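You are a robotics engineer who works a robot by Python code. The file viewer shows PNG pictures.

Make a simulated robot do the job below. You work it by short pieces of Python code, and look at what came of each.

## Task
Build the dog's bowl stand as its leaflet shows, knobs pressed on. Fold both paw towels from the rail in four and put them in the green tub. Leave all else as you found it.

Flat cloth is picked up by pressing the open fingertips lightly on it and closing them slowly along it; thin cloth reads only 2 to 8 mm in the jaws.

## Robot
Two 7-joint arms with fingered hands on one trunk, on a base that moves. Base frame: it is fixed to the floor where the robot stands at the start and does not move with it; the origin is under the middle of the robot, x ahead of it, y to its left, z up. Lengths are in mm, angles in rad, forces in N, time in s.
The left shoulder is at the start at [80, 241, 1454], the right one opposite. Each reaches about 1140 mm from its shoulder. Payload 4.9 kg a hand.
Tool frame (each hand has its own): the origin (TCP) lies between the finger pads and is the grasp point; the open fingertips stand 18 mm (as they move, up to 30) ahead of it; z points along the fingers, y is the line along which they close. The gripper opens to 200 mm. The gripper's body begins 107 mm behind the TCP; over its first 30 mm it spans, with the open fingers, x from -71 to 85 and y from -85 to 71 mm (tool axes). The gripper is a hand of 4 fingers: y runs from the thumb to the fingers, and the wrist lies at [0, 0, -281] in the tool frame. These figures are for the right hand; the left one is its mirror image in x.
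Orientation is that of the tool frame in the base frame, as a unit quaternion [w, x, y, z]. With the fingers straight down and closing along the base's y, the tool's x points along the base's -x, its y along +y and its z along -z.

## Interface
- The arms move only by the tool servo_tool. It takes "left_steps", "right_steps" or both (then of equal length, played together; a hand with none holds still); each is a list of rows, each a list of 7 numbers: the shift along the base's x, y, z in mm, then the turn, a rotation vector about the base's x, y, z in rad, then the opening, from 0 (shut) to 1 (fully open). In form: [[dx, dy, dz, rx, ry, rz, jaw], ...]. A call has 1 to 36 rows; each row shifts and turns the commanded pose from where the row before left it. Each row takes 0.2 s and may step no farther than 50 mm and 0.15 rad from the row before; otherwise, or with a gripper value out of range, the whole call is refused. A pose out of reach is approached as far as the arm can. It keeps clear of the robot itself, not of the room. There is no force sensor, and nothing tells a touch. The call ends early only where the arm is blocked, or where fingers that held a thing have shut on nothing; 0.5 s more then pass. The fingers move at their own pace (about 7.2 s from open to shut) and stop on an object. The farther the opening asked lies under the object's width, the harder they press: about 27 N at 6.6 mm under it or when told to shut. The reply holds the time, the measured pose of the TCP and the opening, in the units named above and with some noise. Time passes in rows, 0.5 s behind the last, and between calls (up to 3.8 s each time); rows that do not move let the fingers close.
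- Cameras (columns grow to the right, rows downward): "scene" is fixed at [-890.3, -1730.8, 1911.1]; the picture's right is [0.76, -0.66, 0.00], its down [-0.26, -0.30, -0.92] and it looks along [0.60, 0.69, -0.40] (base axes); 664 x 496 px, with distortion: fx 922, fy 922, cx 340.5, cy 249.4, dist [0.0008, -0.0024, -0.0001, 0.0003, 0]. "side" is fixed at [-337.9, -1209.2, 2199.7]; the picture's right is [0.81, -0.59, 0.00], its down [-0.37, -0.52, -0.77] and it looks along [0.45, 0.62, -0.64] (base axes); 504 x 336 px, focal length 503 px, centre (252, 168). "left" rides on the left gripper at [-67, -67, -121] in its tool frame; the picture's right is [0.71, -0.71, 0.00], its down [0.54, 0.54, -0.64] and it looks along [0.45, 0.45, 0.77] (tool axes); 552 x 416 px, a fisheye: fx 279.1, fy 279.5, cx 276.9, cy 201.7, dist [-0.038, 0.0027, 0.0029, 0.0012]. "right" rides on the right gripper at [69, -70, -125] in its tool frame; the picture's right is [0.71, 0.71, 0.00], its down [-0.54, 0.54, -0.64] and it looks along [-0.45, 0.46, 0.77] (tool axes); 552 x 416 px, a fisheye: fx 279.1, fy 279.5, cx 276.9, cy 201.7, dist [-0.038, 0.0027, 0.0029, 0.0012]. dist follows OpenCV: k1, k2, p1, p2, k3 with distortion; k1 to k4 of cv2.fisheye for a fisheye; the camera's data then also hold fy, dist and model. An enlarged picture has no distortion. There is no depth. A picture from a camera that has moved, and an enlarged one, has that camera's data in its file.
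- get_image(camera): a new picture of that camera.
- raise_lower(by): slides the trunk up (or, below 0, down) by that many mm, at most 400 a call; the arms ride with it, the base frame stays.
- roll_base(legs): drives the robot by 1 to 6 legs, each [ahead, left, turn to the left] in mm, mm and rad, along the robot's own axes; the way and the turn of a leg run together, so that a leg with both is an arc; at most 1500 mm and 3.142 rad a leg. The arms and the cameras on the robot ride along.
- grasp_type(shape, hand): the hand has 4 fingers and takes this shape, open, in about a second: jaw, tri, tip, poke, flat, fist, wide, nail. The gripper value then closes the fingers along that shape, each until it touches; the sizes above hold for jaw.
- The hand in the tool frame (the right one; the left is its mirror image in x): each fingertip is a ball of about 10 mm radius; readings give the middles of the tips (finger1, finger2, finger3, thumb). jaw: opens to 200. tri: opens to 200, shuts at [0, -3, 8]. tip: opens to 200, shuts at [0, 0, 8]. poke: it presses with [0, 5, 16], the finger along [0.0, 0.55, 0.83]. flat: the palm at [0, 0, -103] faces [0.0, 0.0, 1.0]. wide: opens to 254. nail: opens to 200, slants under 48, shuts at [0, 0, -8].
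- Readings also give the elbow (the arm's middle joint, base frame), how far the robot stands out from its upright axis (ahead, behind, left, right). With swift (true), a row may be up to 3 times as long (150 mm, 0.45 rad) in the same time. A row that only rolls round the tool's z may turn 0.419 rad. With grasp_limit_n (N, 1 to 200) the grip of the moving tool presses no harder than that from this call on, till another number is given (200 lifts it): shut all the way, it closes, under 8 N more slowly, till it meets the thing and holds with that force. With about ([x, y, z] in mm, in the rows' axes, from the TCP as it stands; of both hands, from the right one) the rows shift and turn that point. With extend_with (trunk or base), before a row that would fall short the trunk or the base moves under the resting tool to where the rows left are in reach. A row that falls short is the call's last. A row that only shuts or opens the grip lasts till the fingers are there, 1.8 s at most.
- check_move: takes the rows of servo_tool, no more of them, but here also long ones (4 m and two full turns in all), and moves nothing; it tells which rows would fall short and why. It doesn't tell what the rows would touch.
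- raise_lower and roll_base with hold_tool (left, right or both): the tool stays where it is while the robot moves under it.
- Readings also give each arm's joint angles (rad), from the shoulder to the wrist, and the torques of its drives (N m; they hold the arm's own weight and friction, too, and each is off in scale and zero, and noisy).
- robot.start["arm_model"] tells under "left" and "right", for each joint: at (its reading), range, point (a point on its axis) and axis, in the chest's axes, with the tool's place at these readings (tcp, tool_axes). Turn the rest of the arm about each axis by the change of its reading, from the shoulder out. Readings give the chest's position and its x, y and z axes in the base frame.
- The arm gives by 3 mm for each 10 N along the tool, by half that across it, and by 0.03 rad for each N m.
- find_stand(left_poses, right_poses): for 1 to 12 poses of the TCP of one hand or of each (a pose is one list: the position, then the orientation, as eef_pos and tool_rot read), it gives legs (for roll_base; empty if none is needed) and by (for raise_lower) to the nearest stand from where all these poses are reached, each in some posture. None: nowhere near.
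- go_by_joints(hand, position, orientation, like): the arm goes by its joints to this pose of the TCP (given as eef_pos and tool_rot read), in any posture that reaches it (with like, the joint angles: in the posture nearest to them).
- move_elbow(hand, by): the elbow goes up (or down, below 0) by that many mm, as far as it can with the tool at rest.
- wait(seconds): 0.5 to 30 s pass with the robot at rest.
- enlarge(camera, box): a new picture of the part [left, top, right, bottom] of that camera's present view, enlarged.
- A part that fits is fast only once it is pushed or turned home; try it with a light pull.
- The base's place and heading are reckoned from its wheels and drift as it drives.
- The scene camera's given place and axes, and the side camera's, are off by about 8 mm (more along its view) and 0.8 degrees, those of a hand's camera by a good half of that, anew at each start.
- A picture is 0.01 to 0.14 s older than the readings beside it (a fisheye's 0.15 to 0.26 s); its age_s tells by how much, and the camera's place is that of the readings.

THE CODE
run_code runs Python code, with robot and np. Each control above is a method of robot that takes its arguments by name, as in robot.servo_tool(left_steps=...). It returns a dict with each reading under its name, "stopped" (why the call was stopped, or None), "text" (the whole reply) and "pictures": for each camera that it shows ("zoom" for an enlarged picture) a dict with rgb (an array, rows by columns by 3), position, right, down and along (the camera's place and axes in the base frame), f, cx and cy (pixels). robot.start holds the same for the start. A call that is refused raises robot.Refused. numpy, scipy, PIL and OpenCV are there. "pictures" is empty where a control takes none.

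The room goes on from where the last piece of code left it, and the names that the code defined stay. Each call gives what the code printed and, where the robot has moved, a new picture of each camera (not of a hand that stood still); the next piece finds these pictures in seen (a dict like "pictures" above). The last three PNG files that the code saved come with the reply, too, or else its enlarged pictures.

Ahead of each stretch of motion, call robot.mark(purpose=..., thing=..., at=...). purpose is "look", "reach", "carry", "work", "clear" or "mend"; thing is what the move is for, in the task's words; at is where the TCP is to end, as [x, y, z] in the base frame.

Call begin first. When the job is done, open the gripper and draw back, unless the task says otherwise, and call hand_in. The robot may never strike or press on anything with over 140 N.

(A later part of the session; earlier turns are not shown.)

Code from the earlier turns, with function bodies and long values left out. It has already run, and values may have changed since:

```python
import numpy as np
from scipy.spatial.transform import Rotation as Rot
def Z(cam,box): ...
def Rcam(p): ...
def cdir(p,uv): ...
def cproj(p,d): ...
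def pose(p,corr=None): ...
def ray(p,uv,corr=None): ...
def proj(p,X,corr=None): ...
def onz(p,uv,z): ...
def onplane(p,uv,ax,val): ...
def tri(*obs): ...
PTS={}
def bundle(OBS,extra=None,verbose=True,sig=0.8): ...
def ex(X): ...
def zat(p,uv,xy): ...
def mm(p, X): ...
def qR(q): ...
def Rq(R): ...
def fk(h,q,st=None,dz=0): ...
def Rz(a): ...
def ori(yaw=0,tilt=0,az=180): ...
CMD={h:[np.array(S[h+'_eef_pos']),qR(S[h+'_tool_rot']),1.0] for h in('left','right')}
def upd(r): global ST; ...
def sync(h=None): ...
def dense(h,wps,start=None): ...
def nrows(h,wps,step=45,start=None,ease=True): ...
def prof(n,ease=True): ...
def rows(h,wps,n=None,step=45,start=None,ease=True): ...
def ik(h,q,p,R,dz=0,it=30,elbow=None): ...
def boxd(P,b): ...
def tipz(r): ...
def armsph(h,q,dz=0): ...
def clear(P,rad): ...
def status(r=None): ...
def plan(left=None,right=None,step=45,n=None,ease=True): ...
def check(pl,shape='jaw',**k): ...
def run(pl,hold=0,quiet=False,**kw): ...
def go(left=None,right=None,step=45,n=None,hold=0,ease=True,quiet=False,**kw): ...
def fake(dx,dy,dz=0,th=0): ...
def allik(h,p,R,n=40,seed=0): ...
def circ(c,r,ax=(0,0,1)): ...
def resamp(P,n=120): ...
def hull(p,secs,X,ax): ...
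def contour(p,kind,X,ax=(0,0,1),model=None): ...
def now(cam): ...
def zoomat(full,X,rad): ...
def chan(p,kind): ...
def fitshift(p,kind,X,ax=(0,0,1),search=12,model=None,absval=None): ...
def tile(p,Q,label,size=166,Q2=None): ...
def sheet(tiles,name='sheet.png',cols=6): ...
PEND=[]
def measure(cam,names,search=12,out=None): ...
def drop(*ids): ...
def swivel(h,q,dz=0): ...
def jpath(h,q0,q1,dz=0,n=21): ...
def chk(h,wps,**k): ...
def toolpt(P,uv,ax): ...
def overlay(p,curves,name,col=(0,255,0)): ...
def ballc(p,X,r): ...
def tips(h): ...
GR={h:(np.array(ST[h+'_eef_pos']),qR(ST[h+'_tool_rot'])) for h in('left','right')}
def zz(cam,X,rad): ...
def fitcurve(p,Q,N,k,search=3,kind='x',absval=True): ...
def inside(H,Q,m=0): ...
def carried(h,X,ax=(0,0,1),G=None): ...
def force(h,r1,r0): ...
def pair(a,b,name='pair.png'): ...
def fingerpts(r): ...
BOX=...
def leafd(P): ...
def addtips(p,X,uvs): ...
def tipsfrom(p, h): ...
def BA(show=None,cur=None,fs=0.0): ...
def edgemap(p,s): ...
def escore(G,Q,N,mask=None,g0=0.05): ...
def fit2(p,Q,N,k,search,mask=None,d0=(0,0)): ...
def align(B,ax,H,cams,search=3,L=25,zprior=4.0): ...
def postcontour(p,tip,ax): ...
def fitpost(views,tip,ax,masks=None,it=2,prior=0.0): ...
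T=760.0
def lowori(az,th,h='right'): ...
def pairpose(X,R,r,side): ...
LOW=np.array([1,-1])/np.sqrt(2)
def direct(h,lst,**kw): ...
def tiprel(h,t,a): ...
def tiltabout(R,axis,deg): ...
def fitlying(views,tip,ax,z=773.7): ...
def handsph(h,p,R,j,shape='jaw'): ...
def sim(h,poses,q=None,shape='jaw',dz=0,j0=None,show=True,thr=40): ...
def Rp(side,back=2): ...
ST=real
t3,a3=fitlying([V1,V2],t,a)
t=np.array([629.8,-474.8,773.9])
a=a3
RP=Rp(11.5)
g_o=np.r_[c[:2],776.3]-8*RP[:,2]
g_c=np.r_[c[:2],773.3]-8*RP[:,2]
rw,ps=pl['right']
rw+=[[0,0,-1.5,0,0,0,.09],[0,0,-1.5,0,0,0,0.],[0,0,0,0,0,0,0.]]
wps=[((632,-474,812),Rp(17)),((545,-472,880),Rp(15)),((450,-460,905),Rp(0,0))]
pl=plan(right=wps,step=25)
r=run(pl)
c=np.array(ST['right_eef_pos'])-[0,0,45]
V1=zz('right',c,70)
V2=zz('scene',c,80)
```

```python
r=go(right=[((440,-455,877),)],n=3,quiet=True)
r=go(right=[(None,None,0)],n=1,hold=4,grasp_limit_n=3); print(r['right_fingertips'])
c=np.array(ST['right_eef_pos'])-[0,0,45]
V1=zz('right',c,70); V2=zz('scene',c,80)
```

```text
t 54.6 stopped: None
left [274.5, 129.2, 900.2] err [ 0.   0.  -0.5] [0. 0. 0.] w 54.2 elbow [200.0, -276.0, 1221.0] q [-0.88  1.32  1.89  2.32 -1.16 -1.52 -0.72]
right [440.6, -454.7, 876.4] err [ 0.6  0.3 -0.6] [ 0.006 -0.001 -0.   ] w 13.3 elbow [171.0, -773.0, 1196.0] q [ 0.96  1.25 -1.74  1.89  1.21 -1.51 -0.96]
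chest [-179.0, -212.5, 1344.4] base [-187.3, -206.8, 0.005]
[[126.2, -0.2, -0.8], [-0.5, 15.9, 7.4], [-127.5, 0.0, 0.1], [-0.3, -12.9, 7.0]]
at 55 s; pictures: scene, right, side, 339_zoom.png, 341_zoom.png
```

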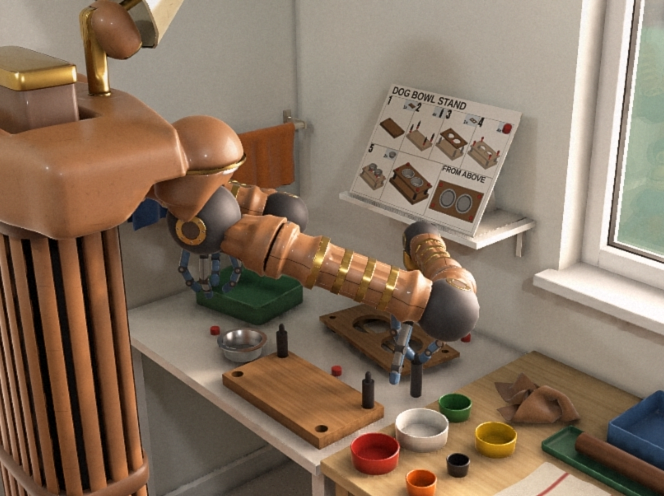

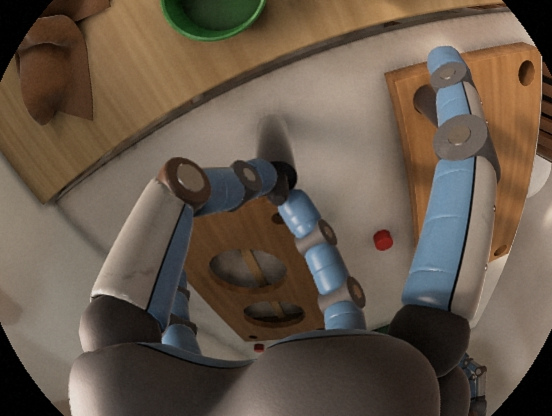

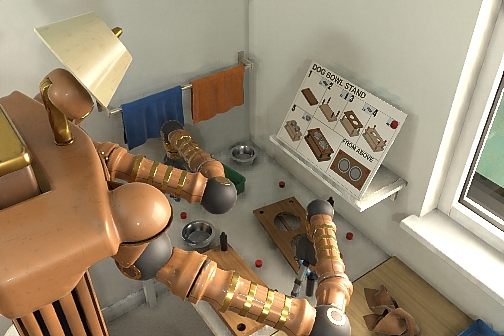

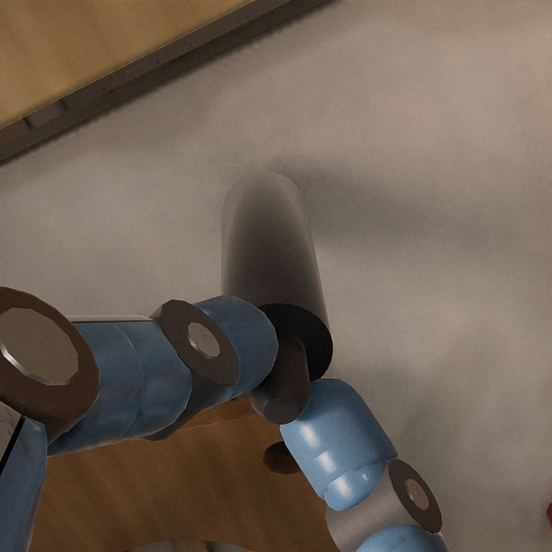

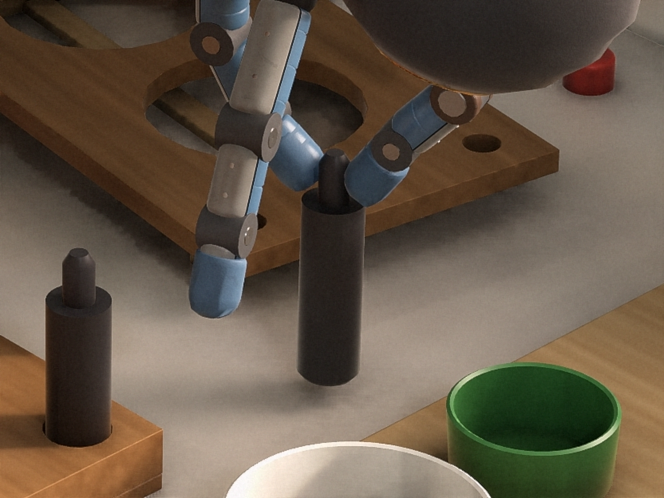

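```python
p=np.array(ST['right_eef_pos']); t,a=fitpost([V1,V2],p+[0,0,5],[0,0,1],it=2,prior=.0002); print(t,a,t-107.6*a)
GR['right']=(p,qR(ST['right_tool_rot'])); P4tip,P4ax=t,a
H=PTS['bNR']
def alignR(a): 
    v=np.cross(a,[0,0,1]); return Rot.from_rotvec(v/max(np.linalg.norm(v),1e-9)*np.arccos(np.clip(a[2],-1,1))).as_matrix()
def place(h,tip,ax,foot_to,yaw=0):
    p0,R0=GR[h]; M=Rz(yaw)@alignR(ax); foot=tip-107.6*ax
    return np.array(foot_to)-M@(foot-p0),M@R0
g,Rg=place('right',t,a,H+[0,0,6],12); print(g)
wps=[((420,-430,905),),((300,-372,915),Rg),((190,-420,912),Rg),(g,Rg)]
pl=plan(right=wps,step=30); sim('right',pl['right'][1],shape='tip')
pl['right'][0].insert(0,[0,0,0,0,0,0,0.])
r=run(pl,grasp_limit_n=12)
t,a=carried('right',P4tip,P4ax)
V1=zz('right',t-60*a,70); V2=zz('scene',t-60*a,75)
```

```text
[ 441.814 -449.69   873.114] [-0.037 -0.011  0.999] [ 445.81  -448.509  765.595]
[ 165.892 -444.307  906.938]
right 13 rows; ikerr 0.0223 q [ 1.24  1.3  -2.02  2.57  1.09 -1.6  -0.74] elbow [  69. -841. 1209.] 
  hand {'post1': (39, 7)} arm {}
t 57.8 stopped: None
left [274.8, 129.5, 899.9] err [ 0.3  0.3 -0.8] [-0.     0.     0.002] w 54.2 elbow [200.0, -275.0, 1220.0] q [-0.88  1.32  1.89  2.32 -1.17 -1.52 -0.72]
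right [174.2, -436.6, 907.6] err [8.3 7.7 0.7] [0.003 0.003 0.003] w 11.5 elbow [81.0, -834.0, 1201.0] q [ 1.21  1.29 -2.    2.57  1.1  -1.61 -0.73]
chest [-179.9, -212.4, 1342.8] base [-187.3, -206.8, 0.005]
at 58 s; pictures: scene, right, side, fp.png
```

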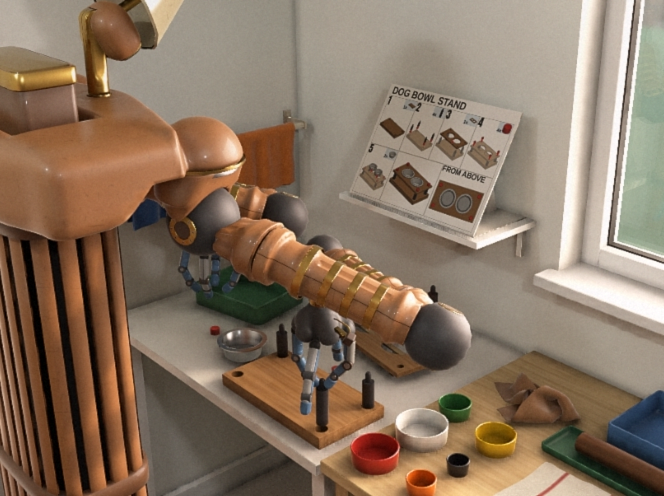

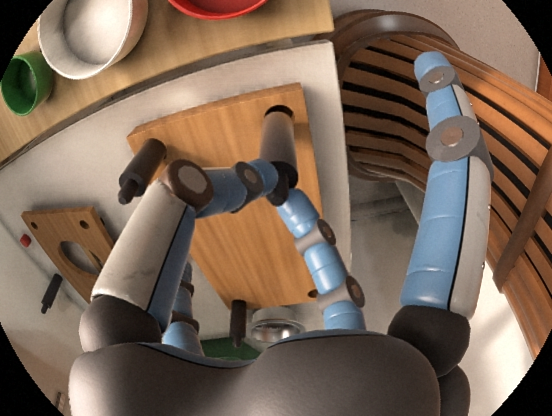

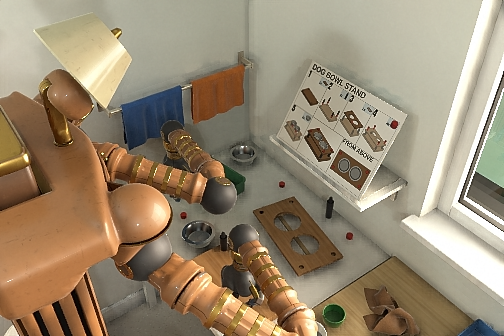

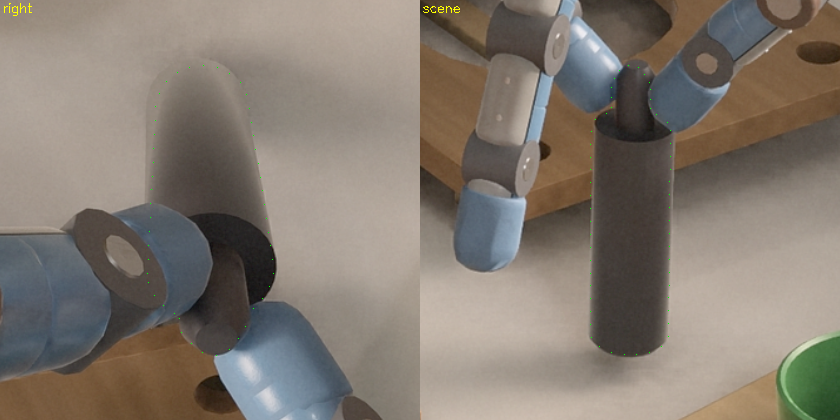

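```python
print(r['text'][:300])
r=upd(robot.raise_lower(by=50,hold_tool='both')); status(); sync()
p=np.array(ST['right_eef_pos'])
V1=zz('right',p-[0,0,55],70); V2=zz('scene',p-[0,0,55],75); V3=zz('side',p-[0,0,55],75)
```

```text
t: 57.8
left_eef_pos: [274.8, 129.5, 899.9]
left_tool_rot: [0.002, 0.387, 0.922, -0.001]
left_width: 54.2
left_shape: jaw
left_fingertips: [[-37.5, -0.6, 7.8], [0.0, 37.8, 8.1], [36.5, 0.0, 7.4], [0.2, -35.4, 7.6]]
left_joint angles: [-0.878, 1.321, 1.888, 2.321, -1.168, -1.52, -0.719]
left_joint to
t 59.2 stopped: None
left [274.7, 129.4, 899.5] err [ 0.2  0.2 -1.2] [0.003 0.001 0.   ] w 54.2 elbow [193.0, -271.0, 1244.0] q [-0.88  1.27  1.98  2.26 -1.07 -1.47 -0.7 ]
right [173.9, -437.0, 907.9] err [8.  7.3 1. ] [0.001 0.004 0.003] w 11.5 elbow [73.0, -830.0, 1232.0] q [ 1.22  1.25 -2.12  2.5   0.98 -1.55 -0.76]
chest [-180.1, -212.7, 1393.7] base [-187.3, -206.8, 0.005]
at 59 s; pictures: scene, side, 351_zoom.png, 353_zoom.png, 355_zoom.png
```

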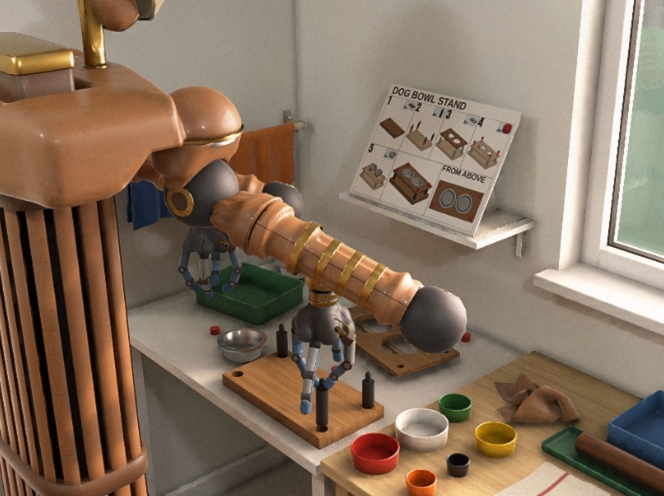

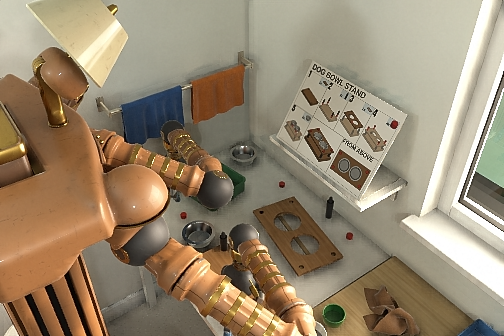

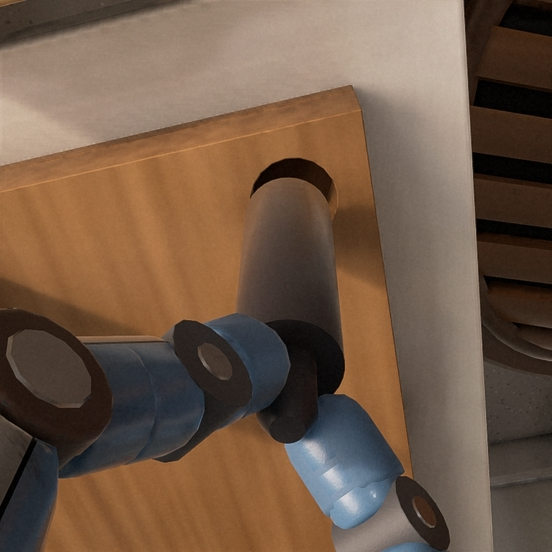

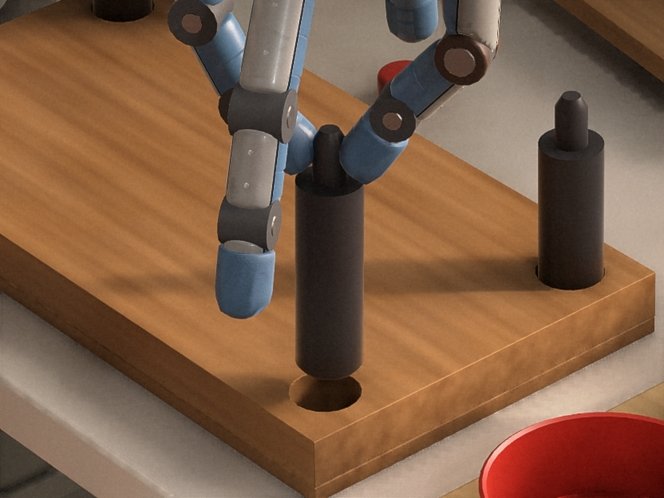

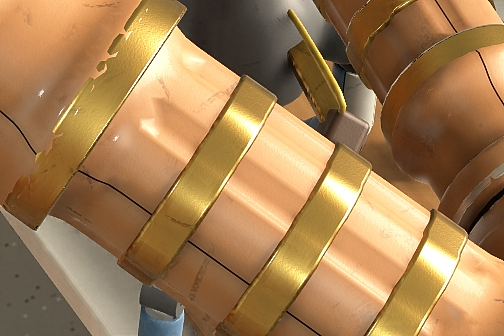

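```python
tp,e1=tri((V1,(289,431)),(V2,(329,129))); ft,e2=tri((V1,(289,214)),(V2,(329,362))); print(tp,e1,ft,e2,np.linalg.norm(tp-ft))
a0=(tp-ft)/np.linalg.norm(tp-ft)
t,a=fitpost([V1,V2],tp,a0,it=1,prior=.0005); print(t,a,t-107.6*a)
d=align(t-107.6*a,a,H,['scene','right'],search=2)
```

```text
[ 173.163 -435.55   909.206] [0.5, 0.5] [ 167.925 -439.787  803.358] [0.1, 0.1] 106.06188715599795
[ 173.129 -436.196  910.072] [0.04  0.023 0.999] [ 168.831 -438.659  802.586]
scene post [-0.05 -0.39] 0.81 hole [-0.27 -0.23] 0.84
right post [0.21 0.36] 0.81 hole [-0.12  1.22] 0.83
resid [0.06 0.03 0.05 0.04 0.06] post-hole [ 2.33 -0.59 13.61]
at 59 s; pictures: fp.png, al.png
```

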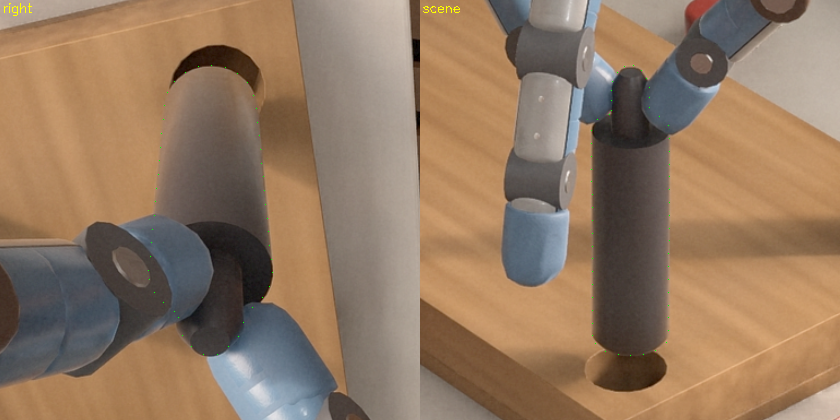

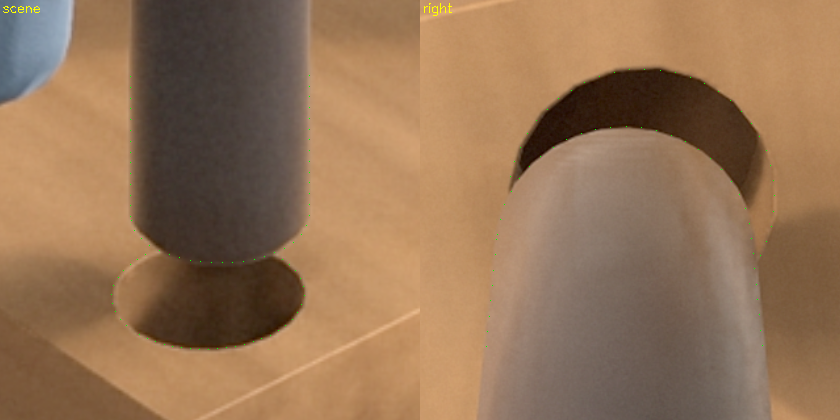

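```python
GR['right']=(np.array(ST['right_eef_pos']),qR(ST['right_tool_rot'])); P4tip,P4ax=t,a
foot=t-107.6*a
g,Rg=place('right',t,a,foot-d+[0,0,3.5])
pl=plan(right=[(g,Rg)],n=3,ease=False); check(pl,shape='tip'); r=run(pl)
B,ax=carried('right',foot,a); print(B,ax)
d=align(B,ax,H,['scene','right'],search=2)
```

```text
right 3 rows; ikerr 0.0 q [ 1.27  1.23 -2.17  2.52  0.89 -1.52 -0.78] elbow [  47. -836. 1223.] 
  hand {} arm {}
every row is in reach
right fingertips at the last pose, as now bent (base frame): [[70.0, -501.0, 890.0], [160.0, -426.0, 889.0], [264.0, -376.0, 892.0], [174.0, -448.0, 890.0]]
t 60.9 stopped: None
left [274.8, 129.4, 899.9] err [0.1 0.  0.4] [-0.003 -0.001 -0.   ] w 54.2 elbow [193.0, -271.0, 1244.0] q [-0.88  1.27  1.98  2.26 -1.07 -1.47 -0.7 ]
right [167.9, -438.4, 896.9] err [ 0.5  0.4 -1. ] [ 0.003  0.002 -0.   ] w 11.5 elbow [54.0, -837.0, 1228.0] q [ 1.26  1.24 -2.18  2.52  0.89 -1.5  -0.77]
chest [-180.2, -212.7, 1393.7] base [-187.3, -206.8, 0.005]
[ 166.857 -437.328  791.462] [ 0.002 -0.003  1.   ]
scene post [-0.02 -0.47] 0.81 hole [-0.02 -0.22] 0.91
right post [ 0.7  -0.18] 0.82 hole [-0.16  0.15] 0.89
resid [-0.17 -0.05 -0.13 -0.11  0.07] post-hole [0.02 1.03 2.69]
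at 61 s; pictures: scene, right, side, al.png
```

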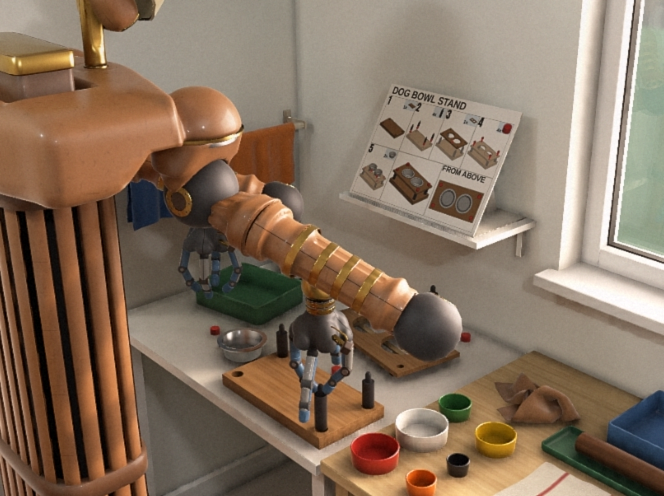

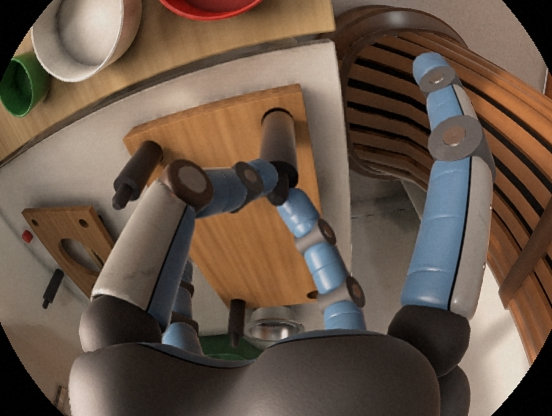

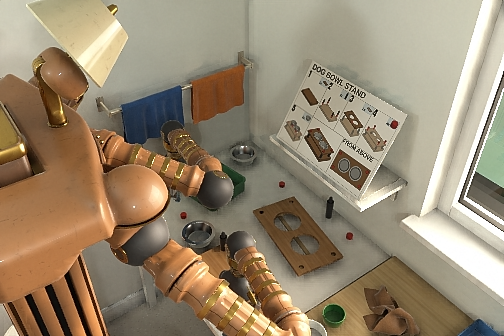

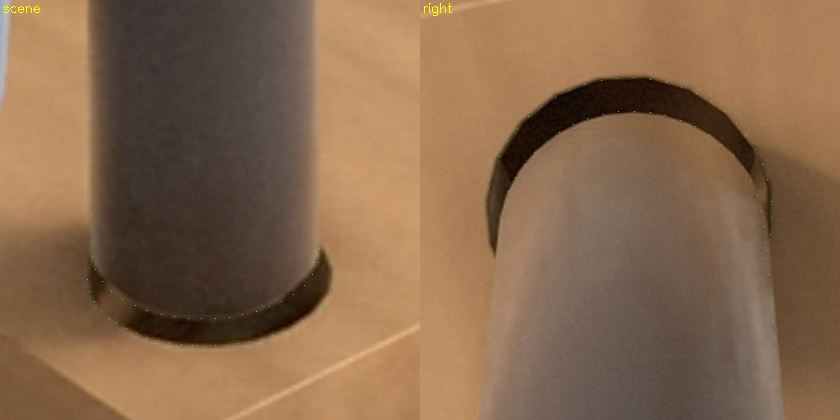

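```python
p=CMD['right'][0]; xy=p[:2]-d[:2]*1.0; zb=p[2]-d[2]-22.0
r=run(direct('right',[((*xy,p[2]-.5),None,None),((*xy,p[2]-4),None,None),((*xy,p[2]-9),None,None)]))
if abs(r['right_eef_pos'][2]-CMD['right'][0][2])<1.8:
    r=go(right=[((*xy,zb-2),)],n=3,ease=False)
V2=zz('scene',H+[0,0,45],70)
```

```text
t 61.9 stopped: None
left [274.8, 129.4, 899.9] err [0.1 0.  0.4] [-0.003 -0.001 -0.   ] w 54.2 elbow [193.0, -271.0, 1244.0] q [-0.88  1.27  1.98  2.26 -1.07 -1.47 -0.7 ]
right [167.9, -439.9, 888.3] err [ 0.6 -0.  -0.6] [ 0.003  0.002 -0.   ] w 11.5 elbow [51.0, -837.0, 1226.0] q [ 1.27  1.24 -2.2   2.5   0.87 -1.49 -0.78]
chest [-180.1, -212.8, 1393.7] base [-187.3, -206.8, 0.005]
t 62.8 stopped: None
left [274.5, 129.5, 899.9] err [-0.2  0.1  0.4] [-0.003 -0.001 -0.   ] w 54.2 elbow [193.0, -271.0, 1244.0] q [-0.88  1.27  1.98  2.26 -1.07 -1.47 -0.7 ]
right [167.3, -439.4, 873.1] err [-0.   0.5  1.9] [ 0.004 -0.    -0.   ] w 11.8 elbow [49.0, -836.0, 1220.0] q [ 1.27  1.23 -2.23  2.48  0.84 -1.47 -0.78]
chest [-180.8, -212.4, 1393.9] base [-187.3, -206.8, 0.005]
at 63 s; pictures: scene, right, side, 371_zoom.png
```

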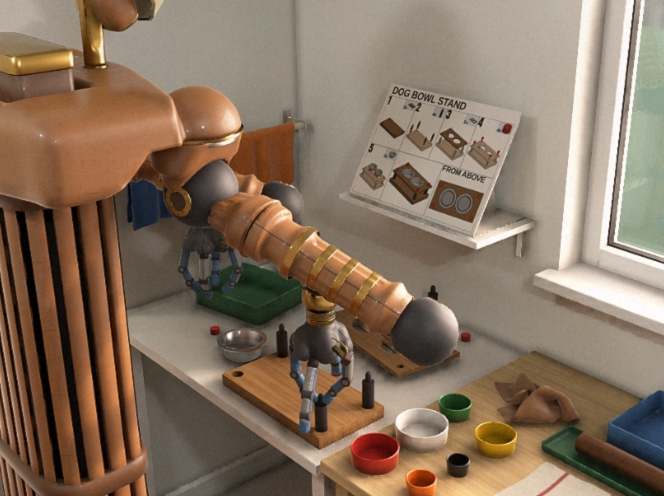

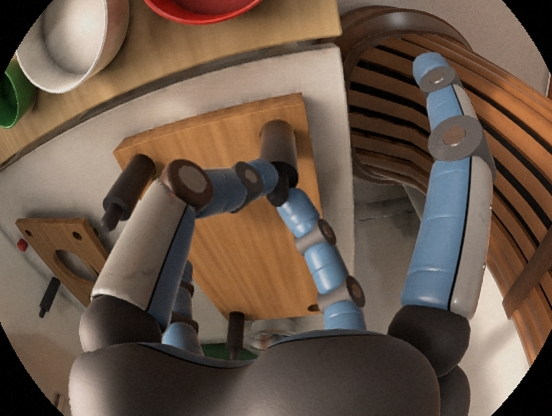

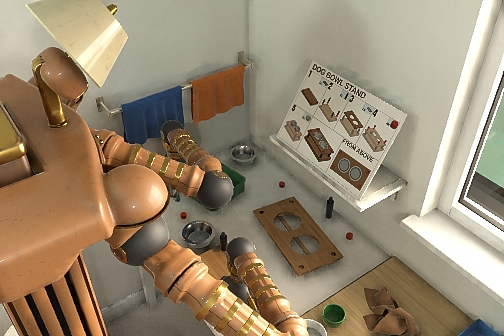

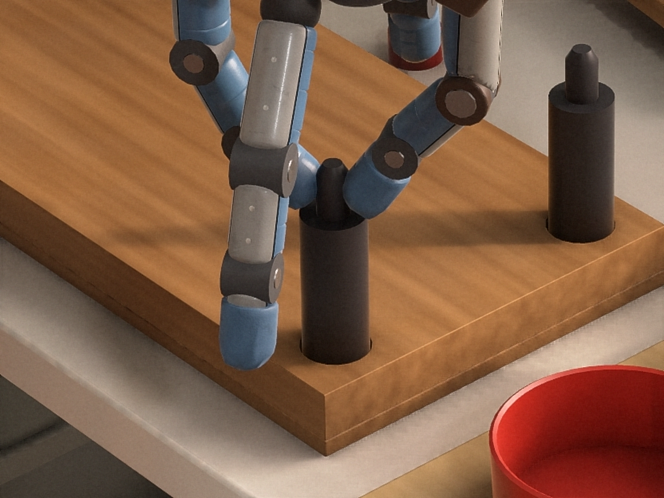

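```python
BOX['post3']=([152,-454,T],[180,-425,876])
robot.mark(purpose='clear',thing='post in the base board',at=[230,-440,925])
r=run(direct('right',[(CMD['right'][0]+[0,0,1.5],None,.17),(None,None,.2)]),quiet=True,grasp_limit_n=12)
p=CMD['right'][0]
r=go(right=[(p+[0,0,32],None,.3),((260,-430,935),ori(10),.5)],step=35,quiet=True)
r=upd(robot.grasp_type(shape='jaw',hand='right')); CMD['right'][2]=1.0
az3=185; R3=lowori(az3,39); f3=-np.array([np.cos(np.radians(az3)),np.sin(np.radians(az3)),0])
pin3=np.r_[PTS['p3'][:2],832]+4*f3
g3=pairpose(pin3,R3,32.5,-LOW); pre3=g3-70*R3[:,2]-15*f3
print(g3,pre3)
wps=[((450,-330,925),lowori(205,15),.31),(pre3,R3,.31)]
rw,ps=rows('right',wps+[(g3,R3,.31)],step=35); sim('right',ps); chk('right',wps+[(g3,R3)])
```

```text
[ 731.025 -211.521  823.755] [ 672.197 -216.668  878.155]
right 18 rows; ikerr 0.0 q [ 0.25  0.93 -1.4   1.1   0.38 -0.96  0.18] elbow [ 255. -502. 1131.] 
  hand {'shelf': (29, 16), 'wallx': (27, 17), 'table': (29, 17), 'plate': (3, 17), 'post3': (39, 0)} arm {'shelf': (28, 16), 'leaflet': (50, 16)}
right every row is in reach
at 67 s; pictures: scene, right, side
```

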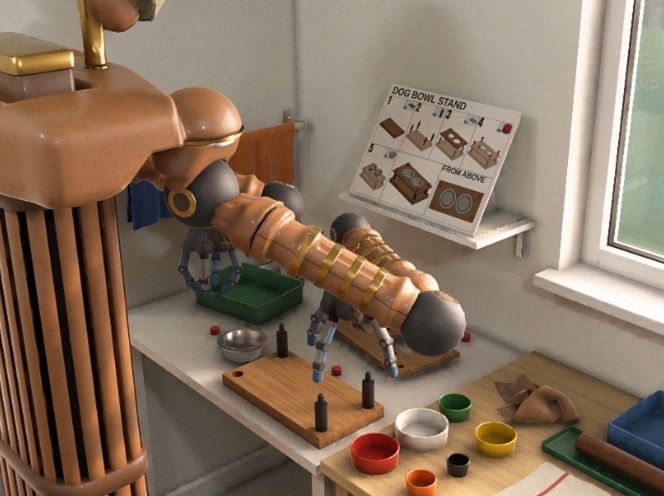

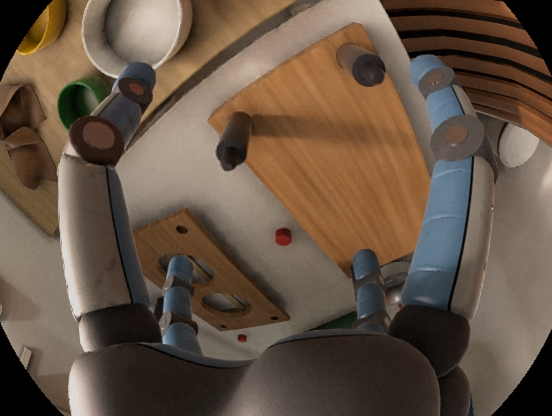

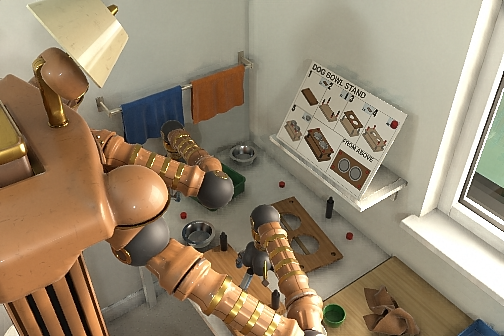

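```python
robot.mark(purpose='reach',thing='fourth post',at=g3.tolist())
r=go(right=wps,step=38)
tl=measure('right',['p3','k3','k1','tFL','tFR'],search=5); sheet(tl,'s2.png',7)
```

```text
t 70.5 stopped: None
left [274.6, 129.5, 900.2] err [-0.1  0.1  0.7] [-0.003 -0.001 -0.   ] w 54.2 elbow [192.0, -272.0, 1244.0] q [-0.88  1.27  1.98  2.27 -1.07 -1.47 -0.7 ]
right [672.4, -215.6, 877.5] err [ 0.2  1.1 -0.7] [-0.003 -0.     0.   ] w 62.3 elbow [241.0, -560.0, 1128.0] q [ 0.42  0.93 -1.49  1.44  0.35 -1.17  0.25]
chest [-178.2, -211.0, 1393.0] base [-187.3, -206.8, 0.005]
112 right p3 [0.9 3.1] 0.41 | 113 right k3 [2.2 5.1] 0.4 | 114 right k1 [-3.8  2.8] 0.35 | 115 right tFL [-2.4  2.9] 0.48 | 116 right tFR [6.4 6.1] 0.55 |
at 71 s; pictures: scene, right, side, s2.png
```

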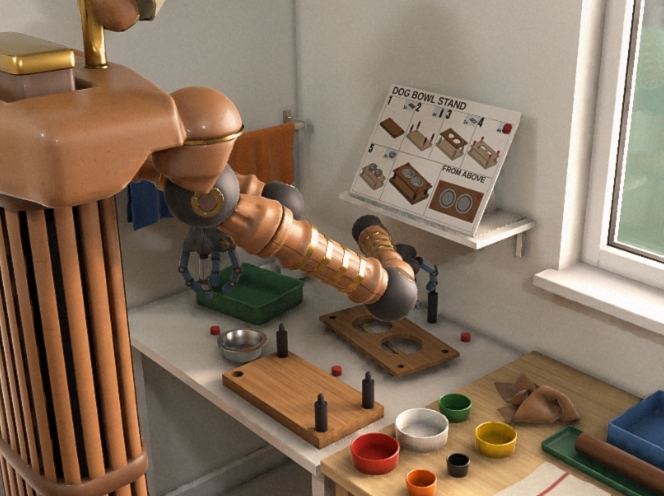

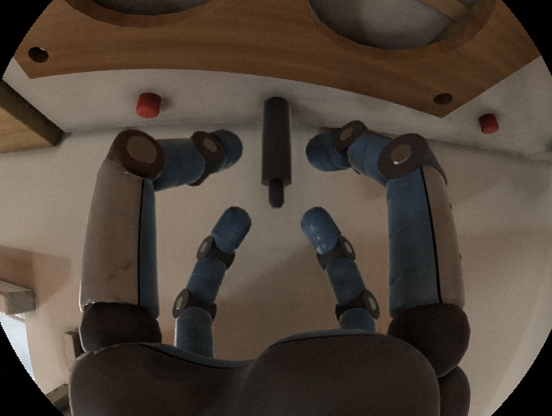

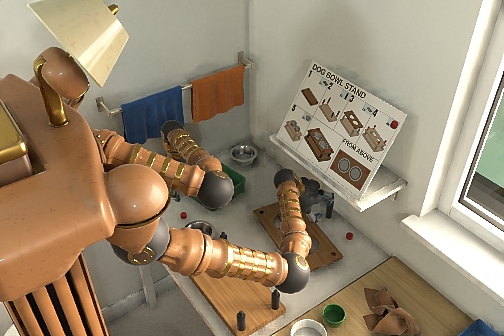

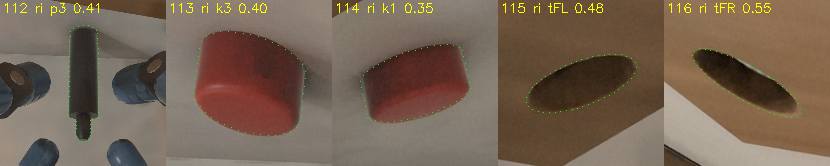

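```python
drop(112,113,114,115,116)
g=now('right'); print(g['position'],PEND[-1]['p']['position'],g['age_s'])
tl=measure('right',['p3','k3','k1','tFL','tFR'],search=5)
```

```text
[ 518.  -229.8  913.4] [ 518.  -229.8  913.4] 0.249
117 right p3 [0.9 3.1] 0.41 | 118 right k3 [2.2 5.1] 0.4 | 119 right k1 [-4.1  2.9] 0.36 | 120 right tFL [-2.4  2.9] 0.48 | 121 right tFR [6.4 6.1] 0.55 |
at 71 s; pictures: 390_zoom.png, 391_zoom.png, 392_zoom.png
```

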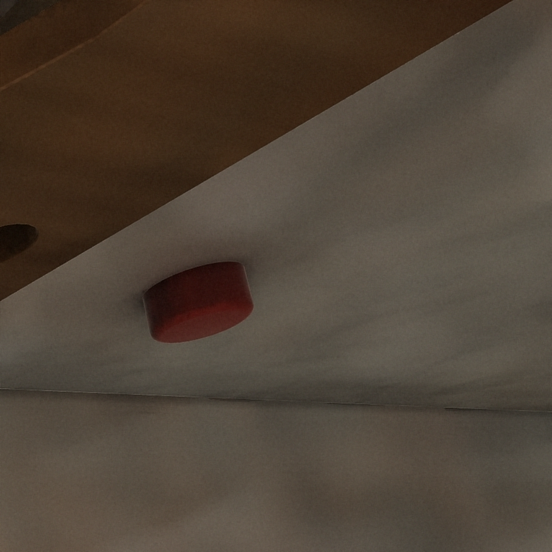

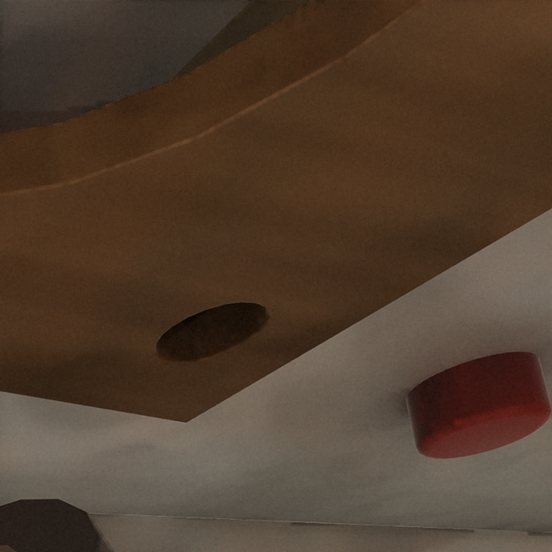

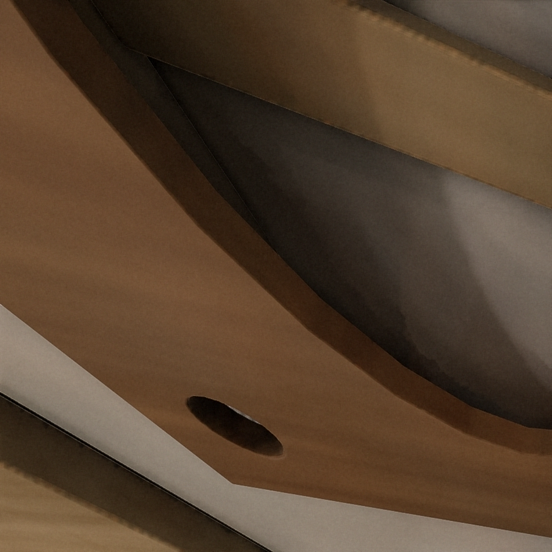

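```python
drop(117,118,119,120,121)
r=upd(robot.wait(seconds=0.5)); status()
tl=measure('right',['p3','k3','k1','tFL','tFR'],search=5)+measure('left',['k4'],search=4); sheet(tl,'s2.png',7)
```

```text
t 71.0 stopped: None
left [274.6, 129.6, 900.1] err [-0.1  0.2  0.6] [-0.003 -0.001 -0.   ] w 54.2 elbow [192.0, -272.0, 1244.0] q [-0.88  1.27  1.98  2.27 -1.07 -1.47 -0.7 ]
right [672.5, -215.5, 877.0] err [ 0.3  1.2 -1.2] [-0.001 -0.001  0.001] w 62.3 elbow [241.0, -560.0, 1128.0] q [ 0.42  0.93 -1.49  1.44  0.35 -1.16  0.25]
chest [-178.3, -211.0, 1393.0] base [-187.3, -206.8, 0.005]
122 right p3 [0.6 0.2] 0.44 | 123 right k3 [0.8 1. ] 0.39 | 124 right k1 [-0.7 -0.1] 0.35 | 125 right tFL [-0.5  0.3] 0.51 | 126 right tFR [1.8 1.6] 0.63 | 
127 left k4 [-1.   0.2] 0.52 |
at 71 s; pictures: scene, side, s2.png
```

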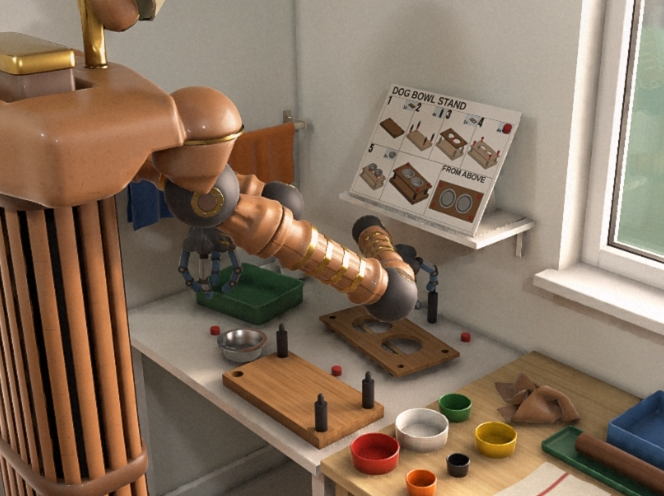

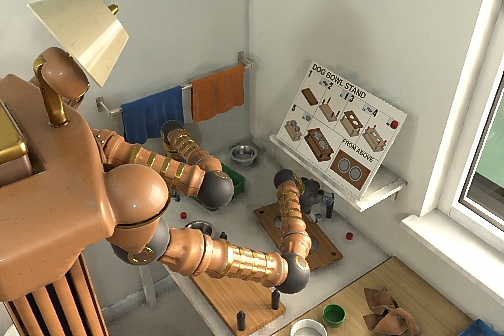

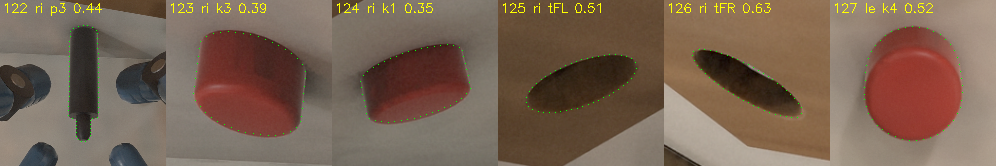

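```python
sync('right'); pin3=np.r_[PTS['p3'][:2]+[0,.5],832]+4*f3; g3=pairpose(pin3,R3,32.5,-LOW)
r=go(right=[(g3-25*R3[:,2],R3,.31),(g3,R3,.31)],n=5,hold=1,quiet=True)
V0=zz('right',pin3-[0,0,15],70)
r=run(direct('right',[(None,None,.27),(None,None,.245),(None,None,.15),(None,None,.15),(None,None,.15)]),grasp_limit_n=10); print(r['right_fingertips'])
V1=zz('right',pin3-[0,0,15],70); V2=zz('scene',pin3-[0,0,15],70)
```

```text
t 79.3 stopped: None
left [274.5, 129.7, 900.2] err [-0.2  0.3  0.7] [-0.003 -0.001 -0.   ] w 54.2 elbow [192.0, -272.0, 1244.0] q [-0.88  1.27  1.98  2.27 -1.07 -1.47 -0.7 ]
right [731.7, -210.7, 825.7] err [0.7 0.3 1.9] [-0.001 -0.006  0.002] w 45.6 elbow [258.0, -507.0, 1135.0] q [ 0.26  0.94 -1.43  1.11  0.38 -0.96  0.2 ]
chest [-178.5, -210.8, 1393.0] base [-187.3, -206.8, 0.005]
[[21.4, 0.3, 2.1], [2.8, 26.7, 4.5], [-26.3, -2.9, 4.8], [-0.1, -23.3, 3.7]]
at 80 s; pictures: scene, right, side, 405_zoom.png, 408_zoom.png, 410_zoom.png
```

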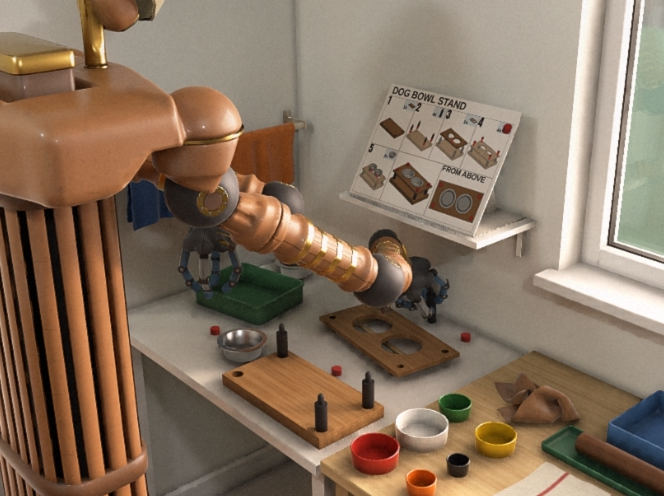

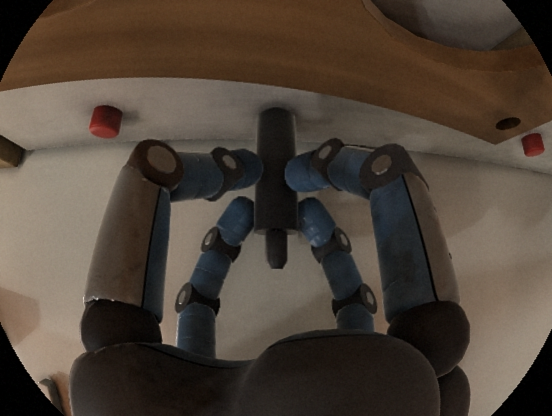

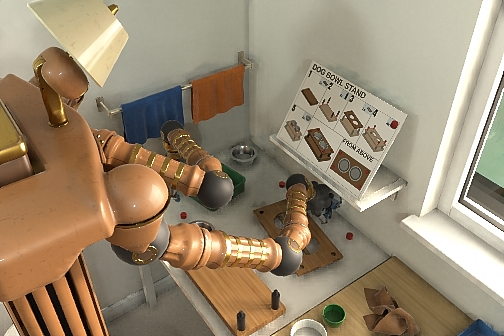

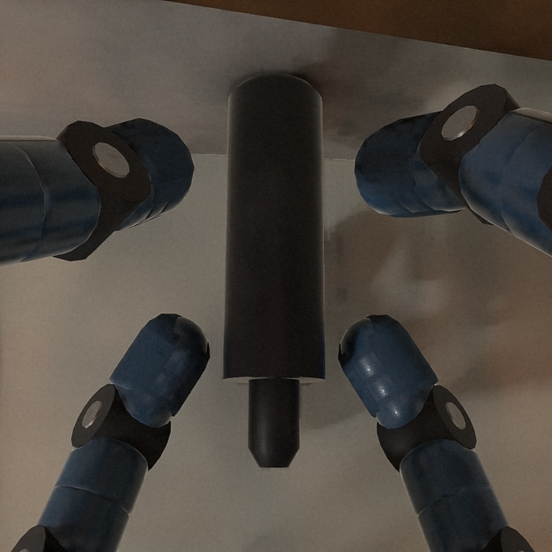

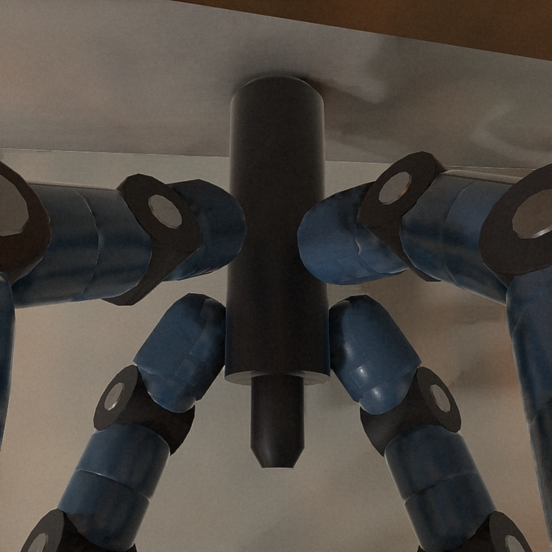

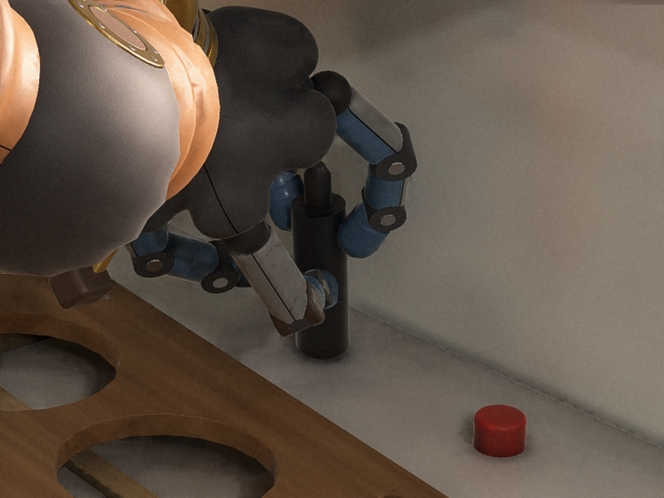

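```python
robot.mark(purpose='carry',thing='fourth post into the base board',at=[166,-150,835])
p=CMD['right'][0]
pl=plan(right=[(p+[-3,0,12],),(p+[-35,-3,42],)],n=6); sim('right',pl['right'][1])
r=run(pl,hold=1); print(r['right_fingertips'])
c=np.array(ST['right_eef_pos'])+[18,0,-10]
V1=zz('right',c,70); V2=zz('scene',c,70)
```

```text
right 6 rows; ikerr 0.0002 q [ 0.37  0.93 -1.45  1.34  0.37 -1.11  0.22] elbow [ 248. -541. 1132.] 
  hand {'shelf': (21, 2), 'wallx': (36, 0), 'plate': (14, 0)} arm {'shelf': (19, 1), 'leaflet': (41, 1)}
t 81.6 stopped: None
left [274.6, 129.5, 900.2] err [-0.1  0.1  0.7] [-0.003 -0.001 -0.   ] w 54.2 elbow [192.0, -272.0, 1245.0] q [-0.88  1.27  1.98  2.27 -1.07 -1.47 -0.7 ]
right [696.7, -214.8, 866.4] err [ 0.7 -0.8  0.6] [-0.001 -0.001  0.001] w 45.3 elbow [248.0, -544.0, 1133.0] q [ 0.37  0.94 -1.46  1.34  0.36 -1.1   0.22]
chest [-178.2, -210.9, 1394.4] base [-187.3, -206.8, 0.005]
[[21.4, 0.3, 2.1], [4.0, 26.0, 4.5], [-25.4, -4.4, 5.4], [-0.1, -23.3, 3.7]]
at 82 s; pictures: scene, right, side, 414_zoom.png, 416_zoom.png
```

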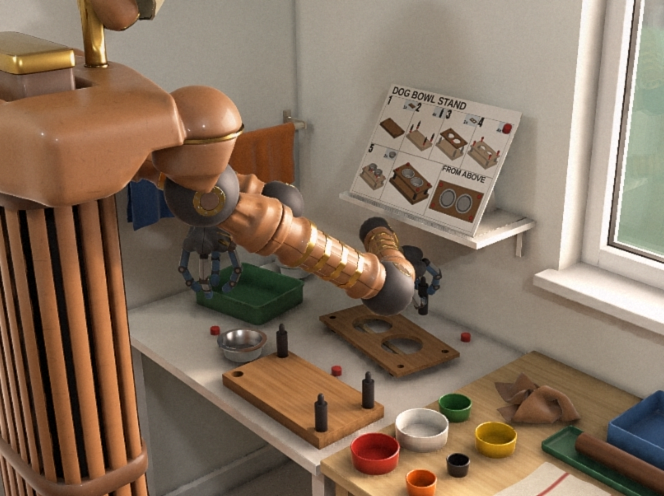

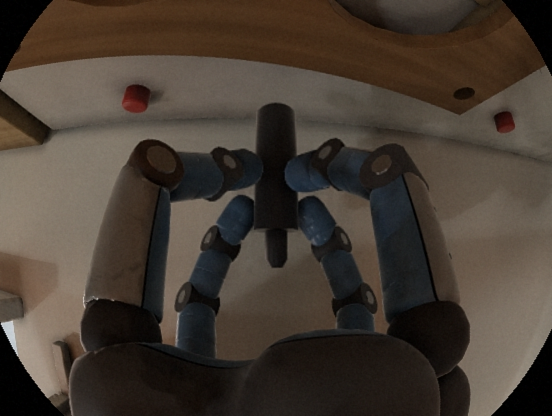

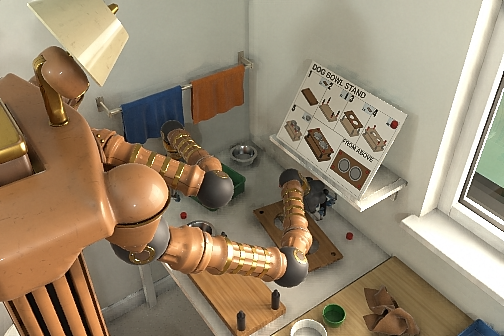

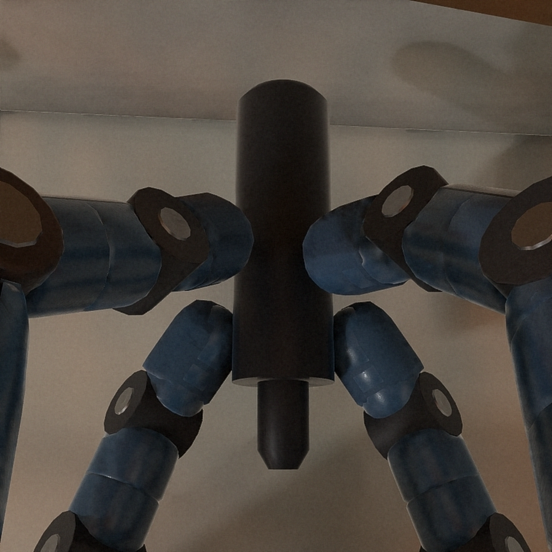

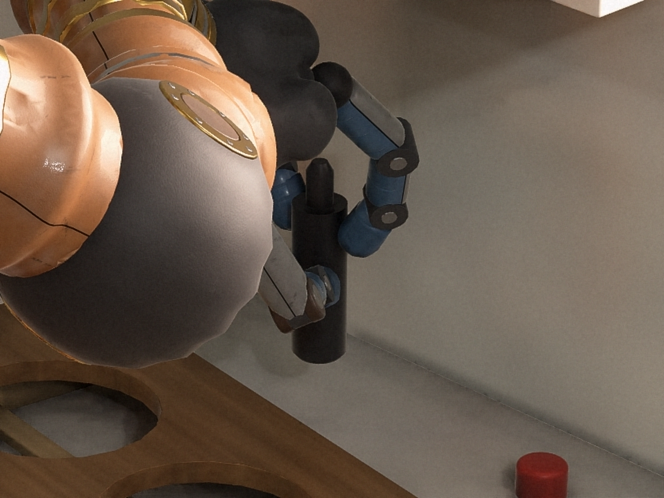

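```python
p=np.array(ST['right_eef_pos'])
tp,e1=tri((V1,(284,466)),(V2,(319.5,162))); ft,e2=tri((V1,(283,105)),(V2,(319,350))); print(tp,e1,ft,e2,np.linalg.norm(tp-ft))
t,a=fitpost([V1,V2],tp,(tp-ft)/np.linalg.norm(tp-ft),it=1,prior=.0005); print(t,a,t-107.6*a)
GR['right']=(p,qR(ST['right_tool_rot'])); P4tip,P4ax=t,a
H=PTS['bNL']
w1=place('right',t,a,(520,-235,815),10); w2=place('right',t,a,(302,-255,815),45); w3=place('right',t,a,(185,-160,812),90); w4=place('right',t,a,H+[0,0,7],98)
wps=[w1,w2,w3,w4]
pl=plan(right=wps,step=36); check(pl)
def armgap(qr,ql):
    A,ra=armsph('right',qr);B,rb=armsph('left',ql)
    for h,q in(('right',qr),('left',ql)):
        p,R,_=fk(h,q); P,rr=handsph(h,p,R,.3)
        if h=='right':A=np.vstack([A,P]);ra=np.r_[ra,rr]
        else:B=np.vstack([B,P]);rb=np.r_[rb,rr]
    return (np.linalg.norm(A[:,None]-B[None],axis=2)-ra[:,None]-rb[None]).min()
def gaps(pl):
    q={h:np.array(ST[h+'_joint angles']) for h in('left','right')}; n=len(next(iter(pl.values()))[1]); out=[]
    for i in range(n):
        for h in pl: q[h],e=ik(h,q[h],*pl[h][1][i][:2])
        out.append(round(armgap(q['right'],q['left'])))
    print('arm gap',out)
gaps(pl)
```

```text
[ 706.13  -213.807  907.687] [0.3, 0.3] [ 709.605 -214.124  801.856] [0.2, 0.2] 105.88827803713825
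[ 705.234 -214.179  909.069] [-0.049 -0.005  0.999] [ 710.465 -213.635  801.598]
right 22 rows; ikerr 0.0002 q [ 0.65  1.3  -2.26  2.23  0.91 -0.61 -0.79] elbow [ 253. -678. 1250.] 
  hand {} arm {'shelf': (52, 0), 'leaflet': (70, 0)}
every row is in reach
right fingertips at the last pose, as now bent (base frame): [[156.0, -154.0, 852.0], [144.0, -129.0, 868.0], [185.0, -121.0, 867.0], [187.0, -147.0, 849.0]]
arm gap [159, 161, 152, 139, 123, 107, 94, 81, 74, 74, 80, 88, 95, 98, 97, 93, 86, 78, 69, 62, 65, 65]
at 84 s; pictures: scene, side, fp.png
```

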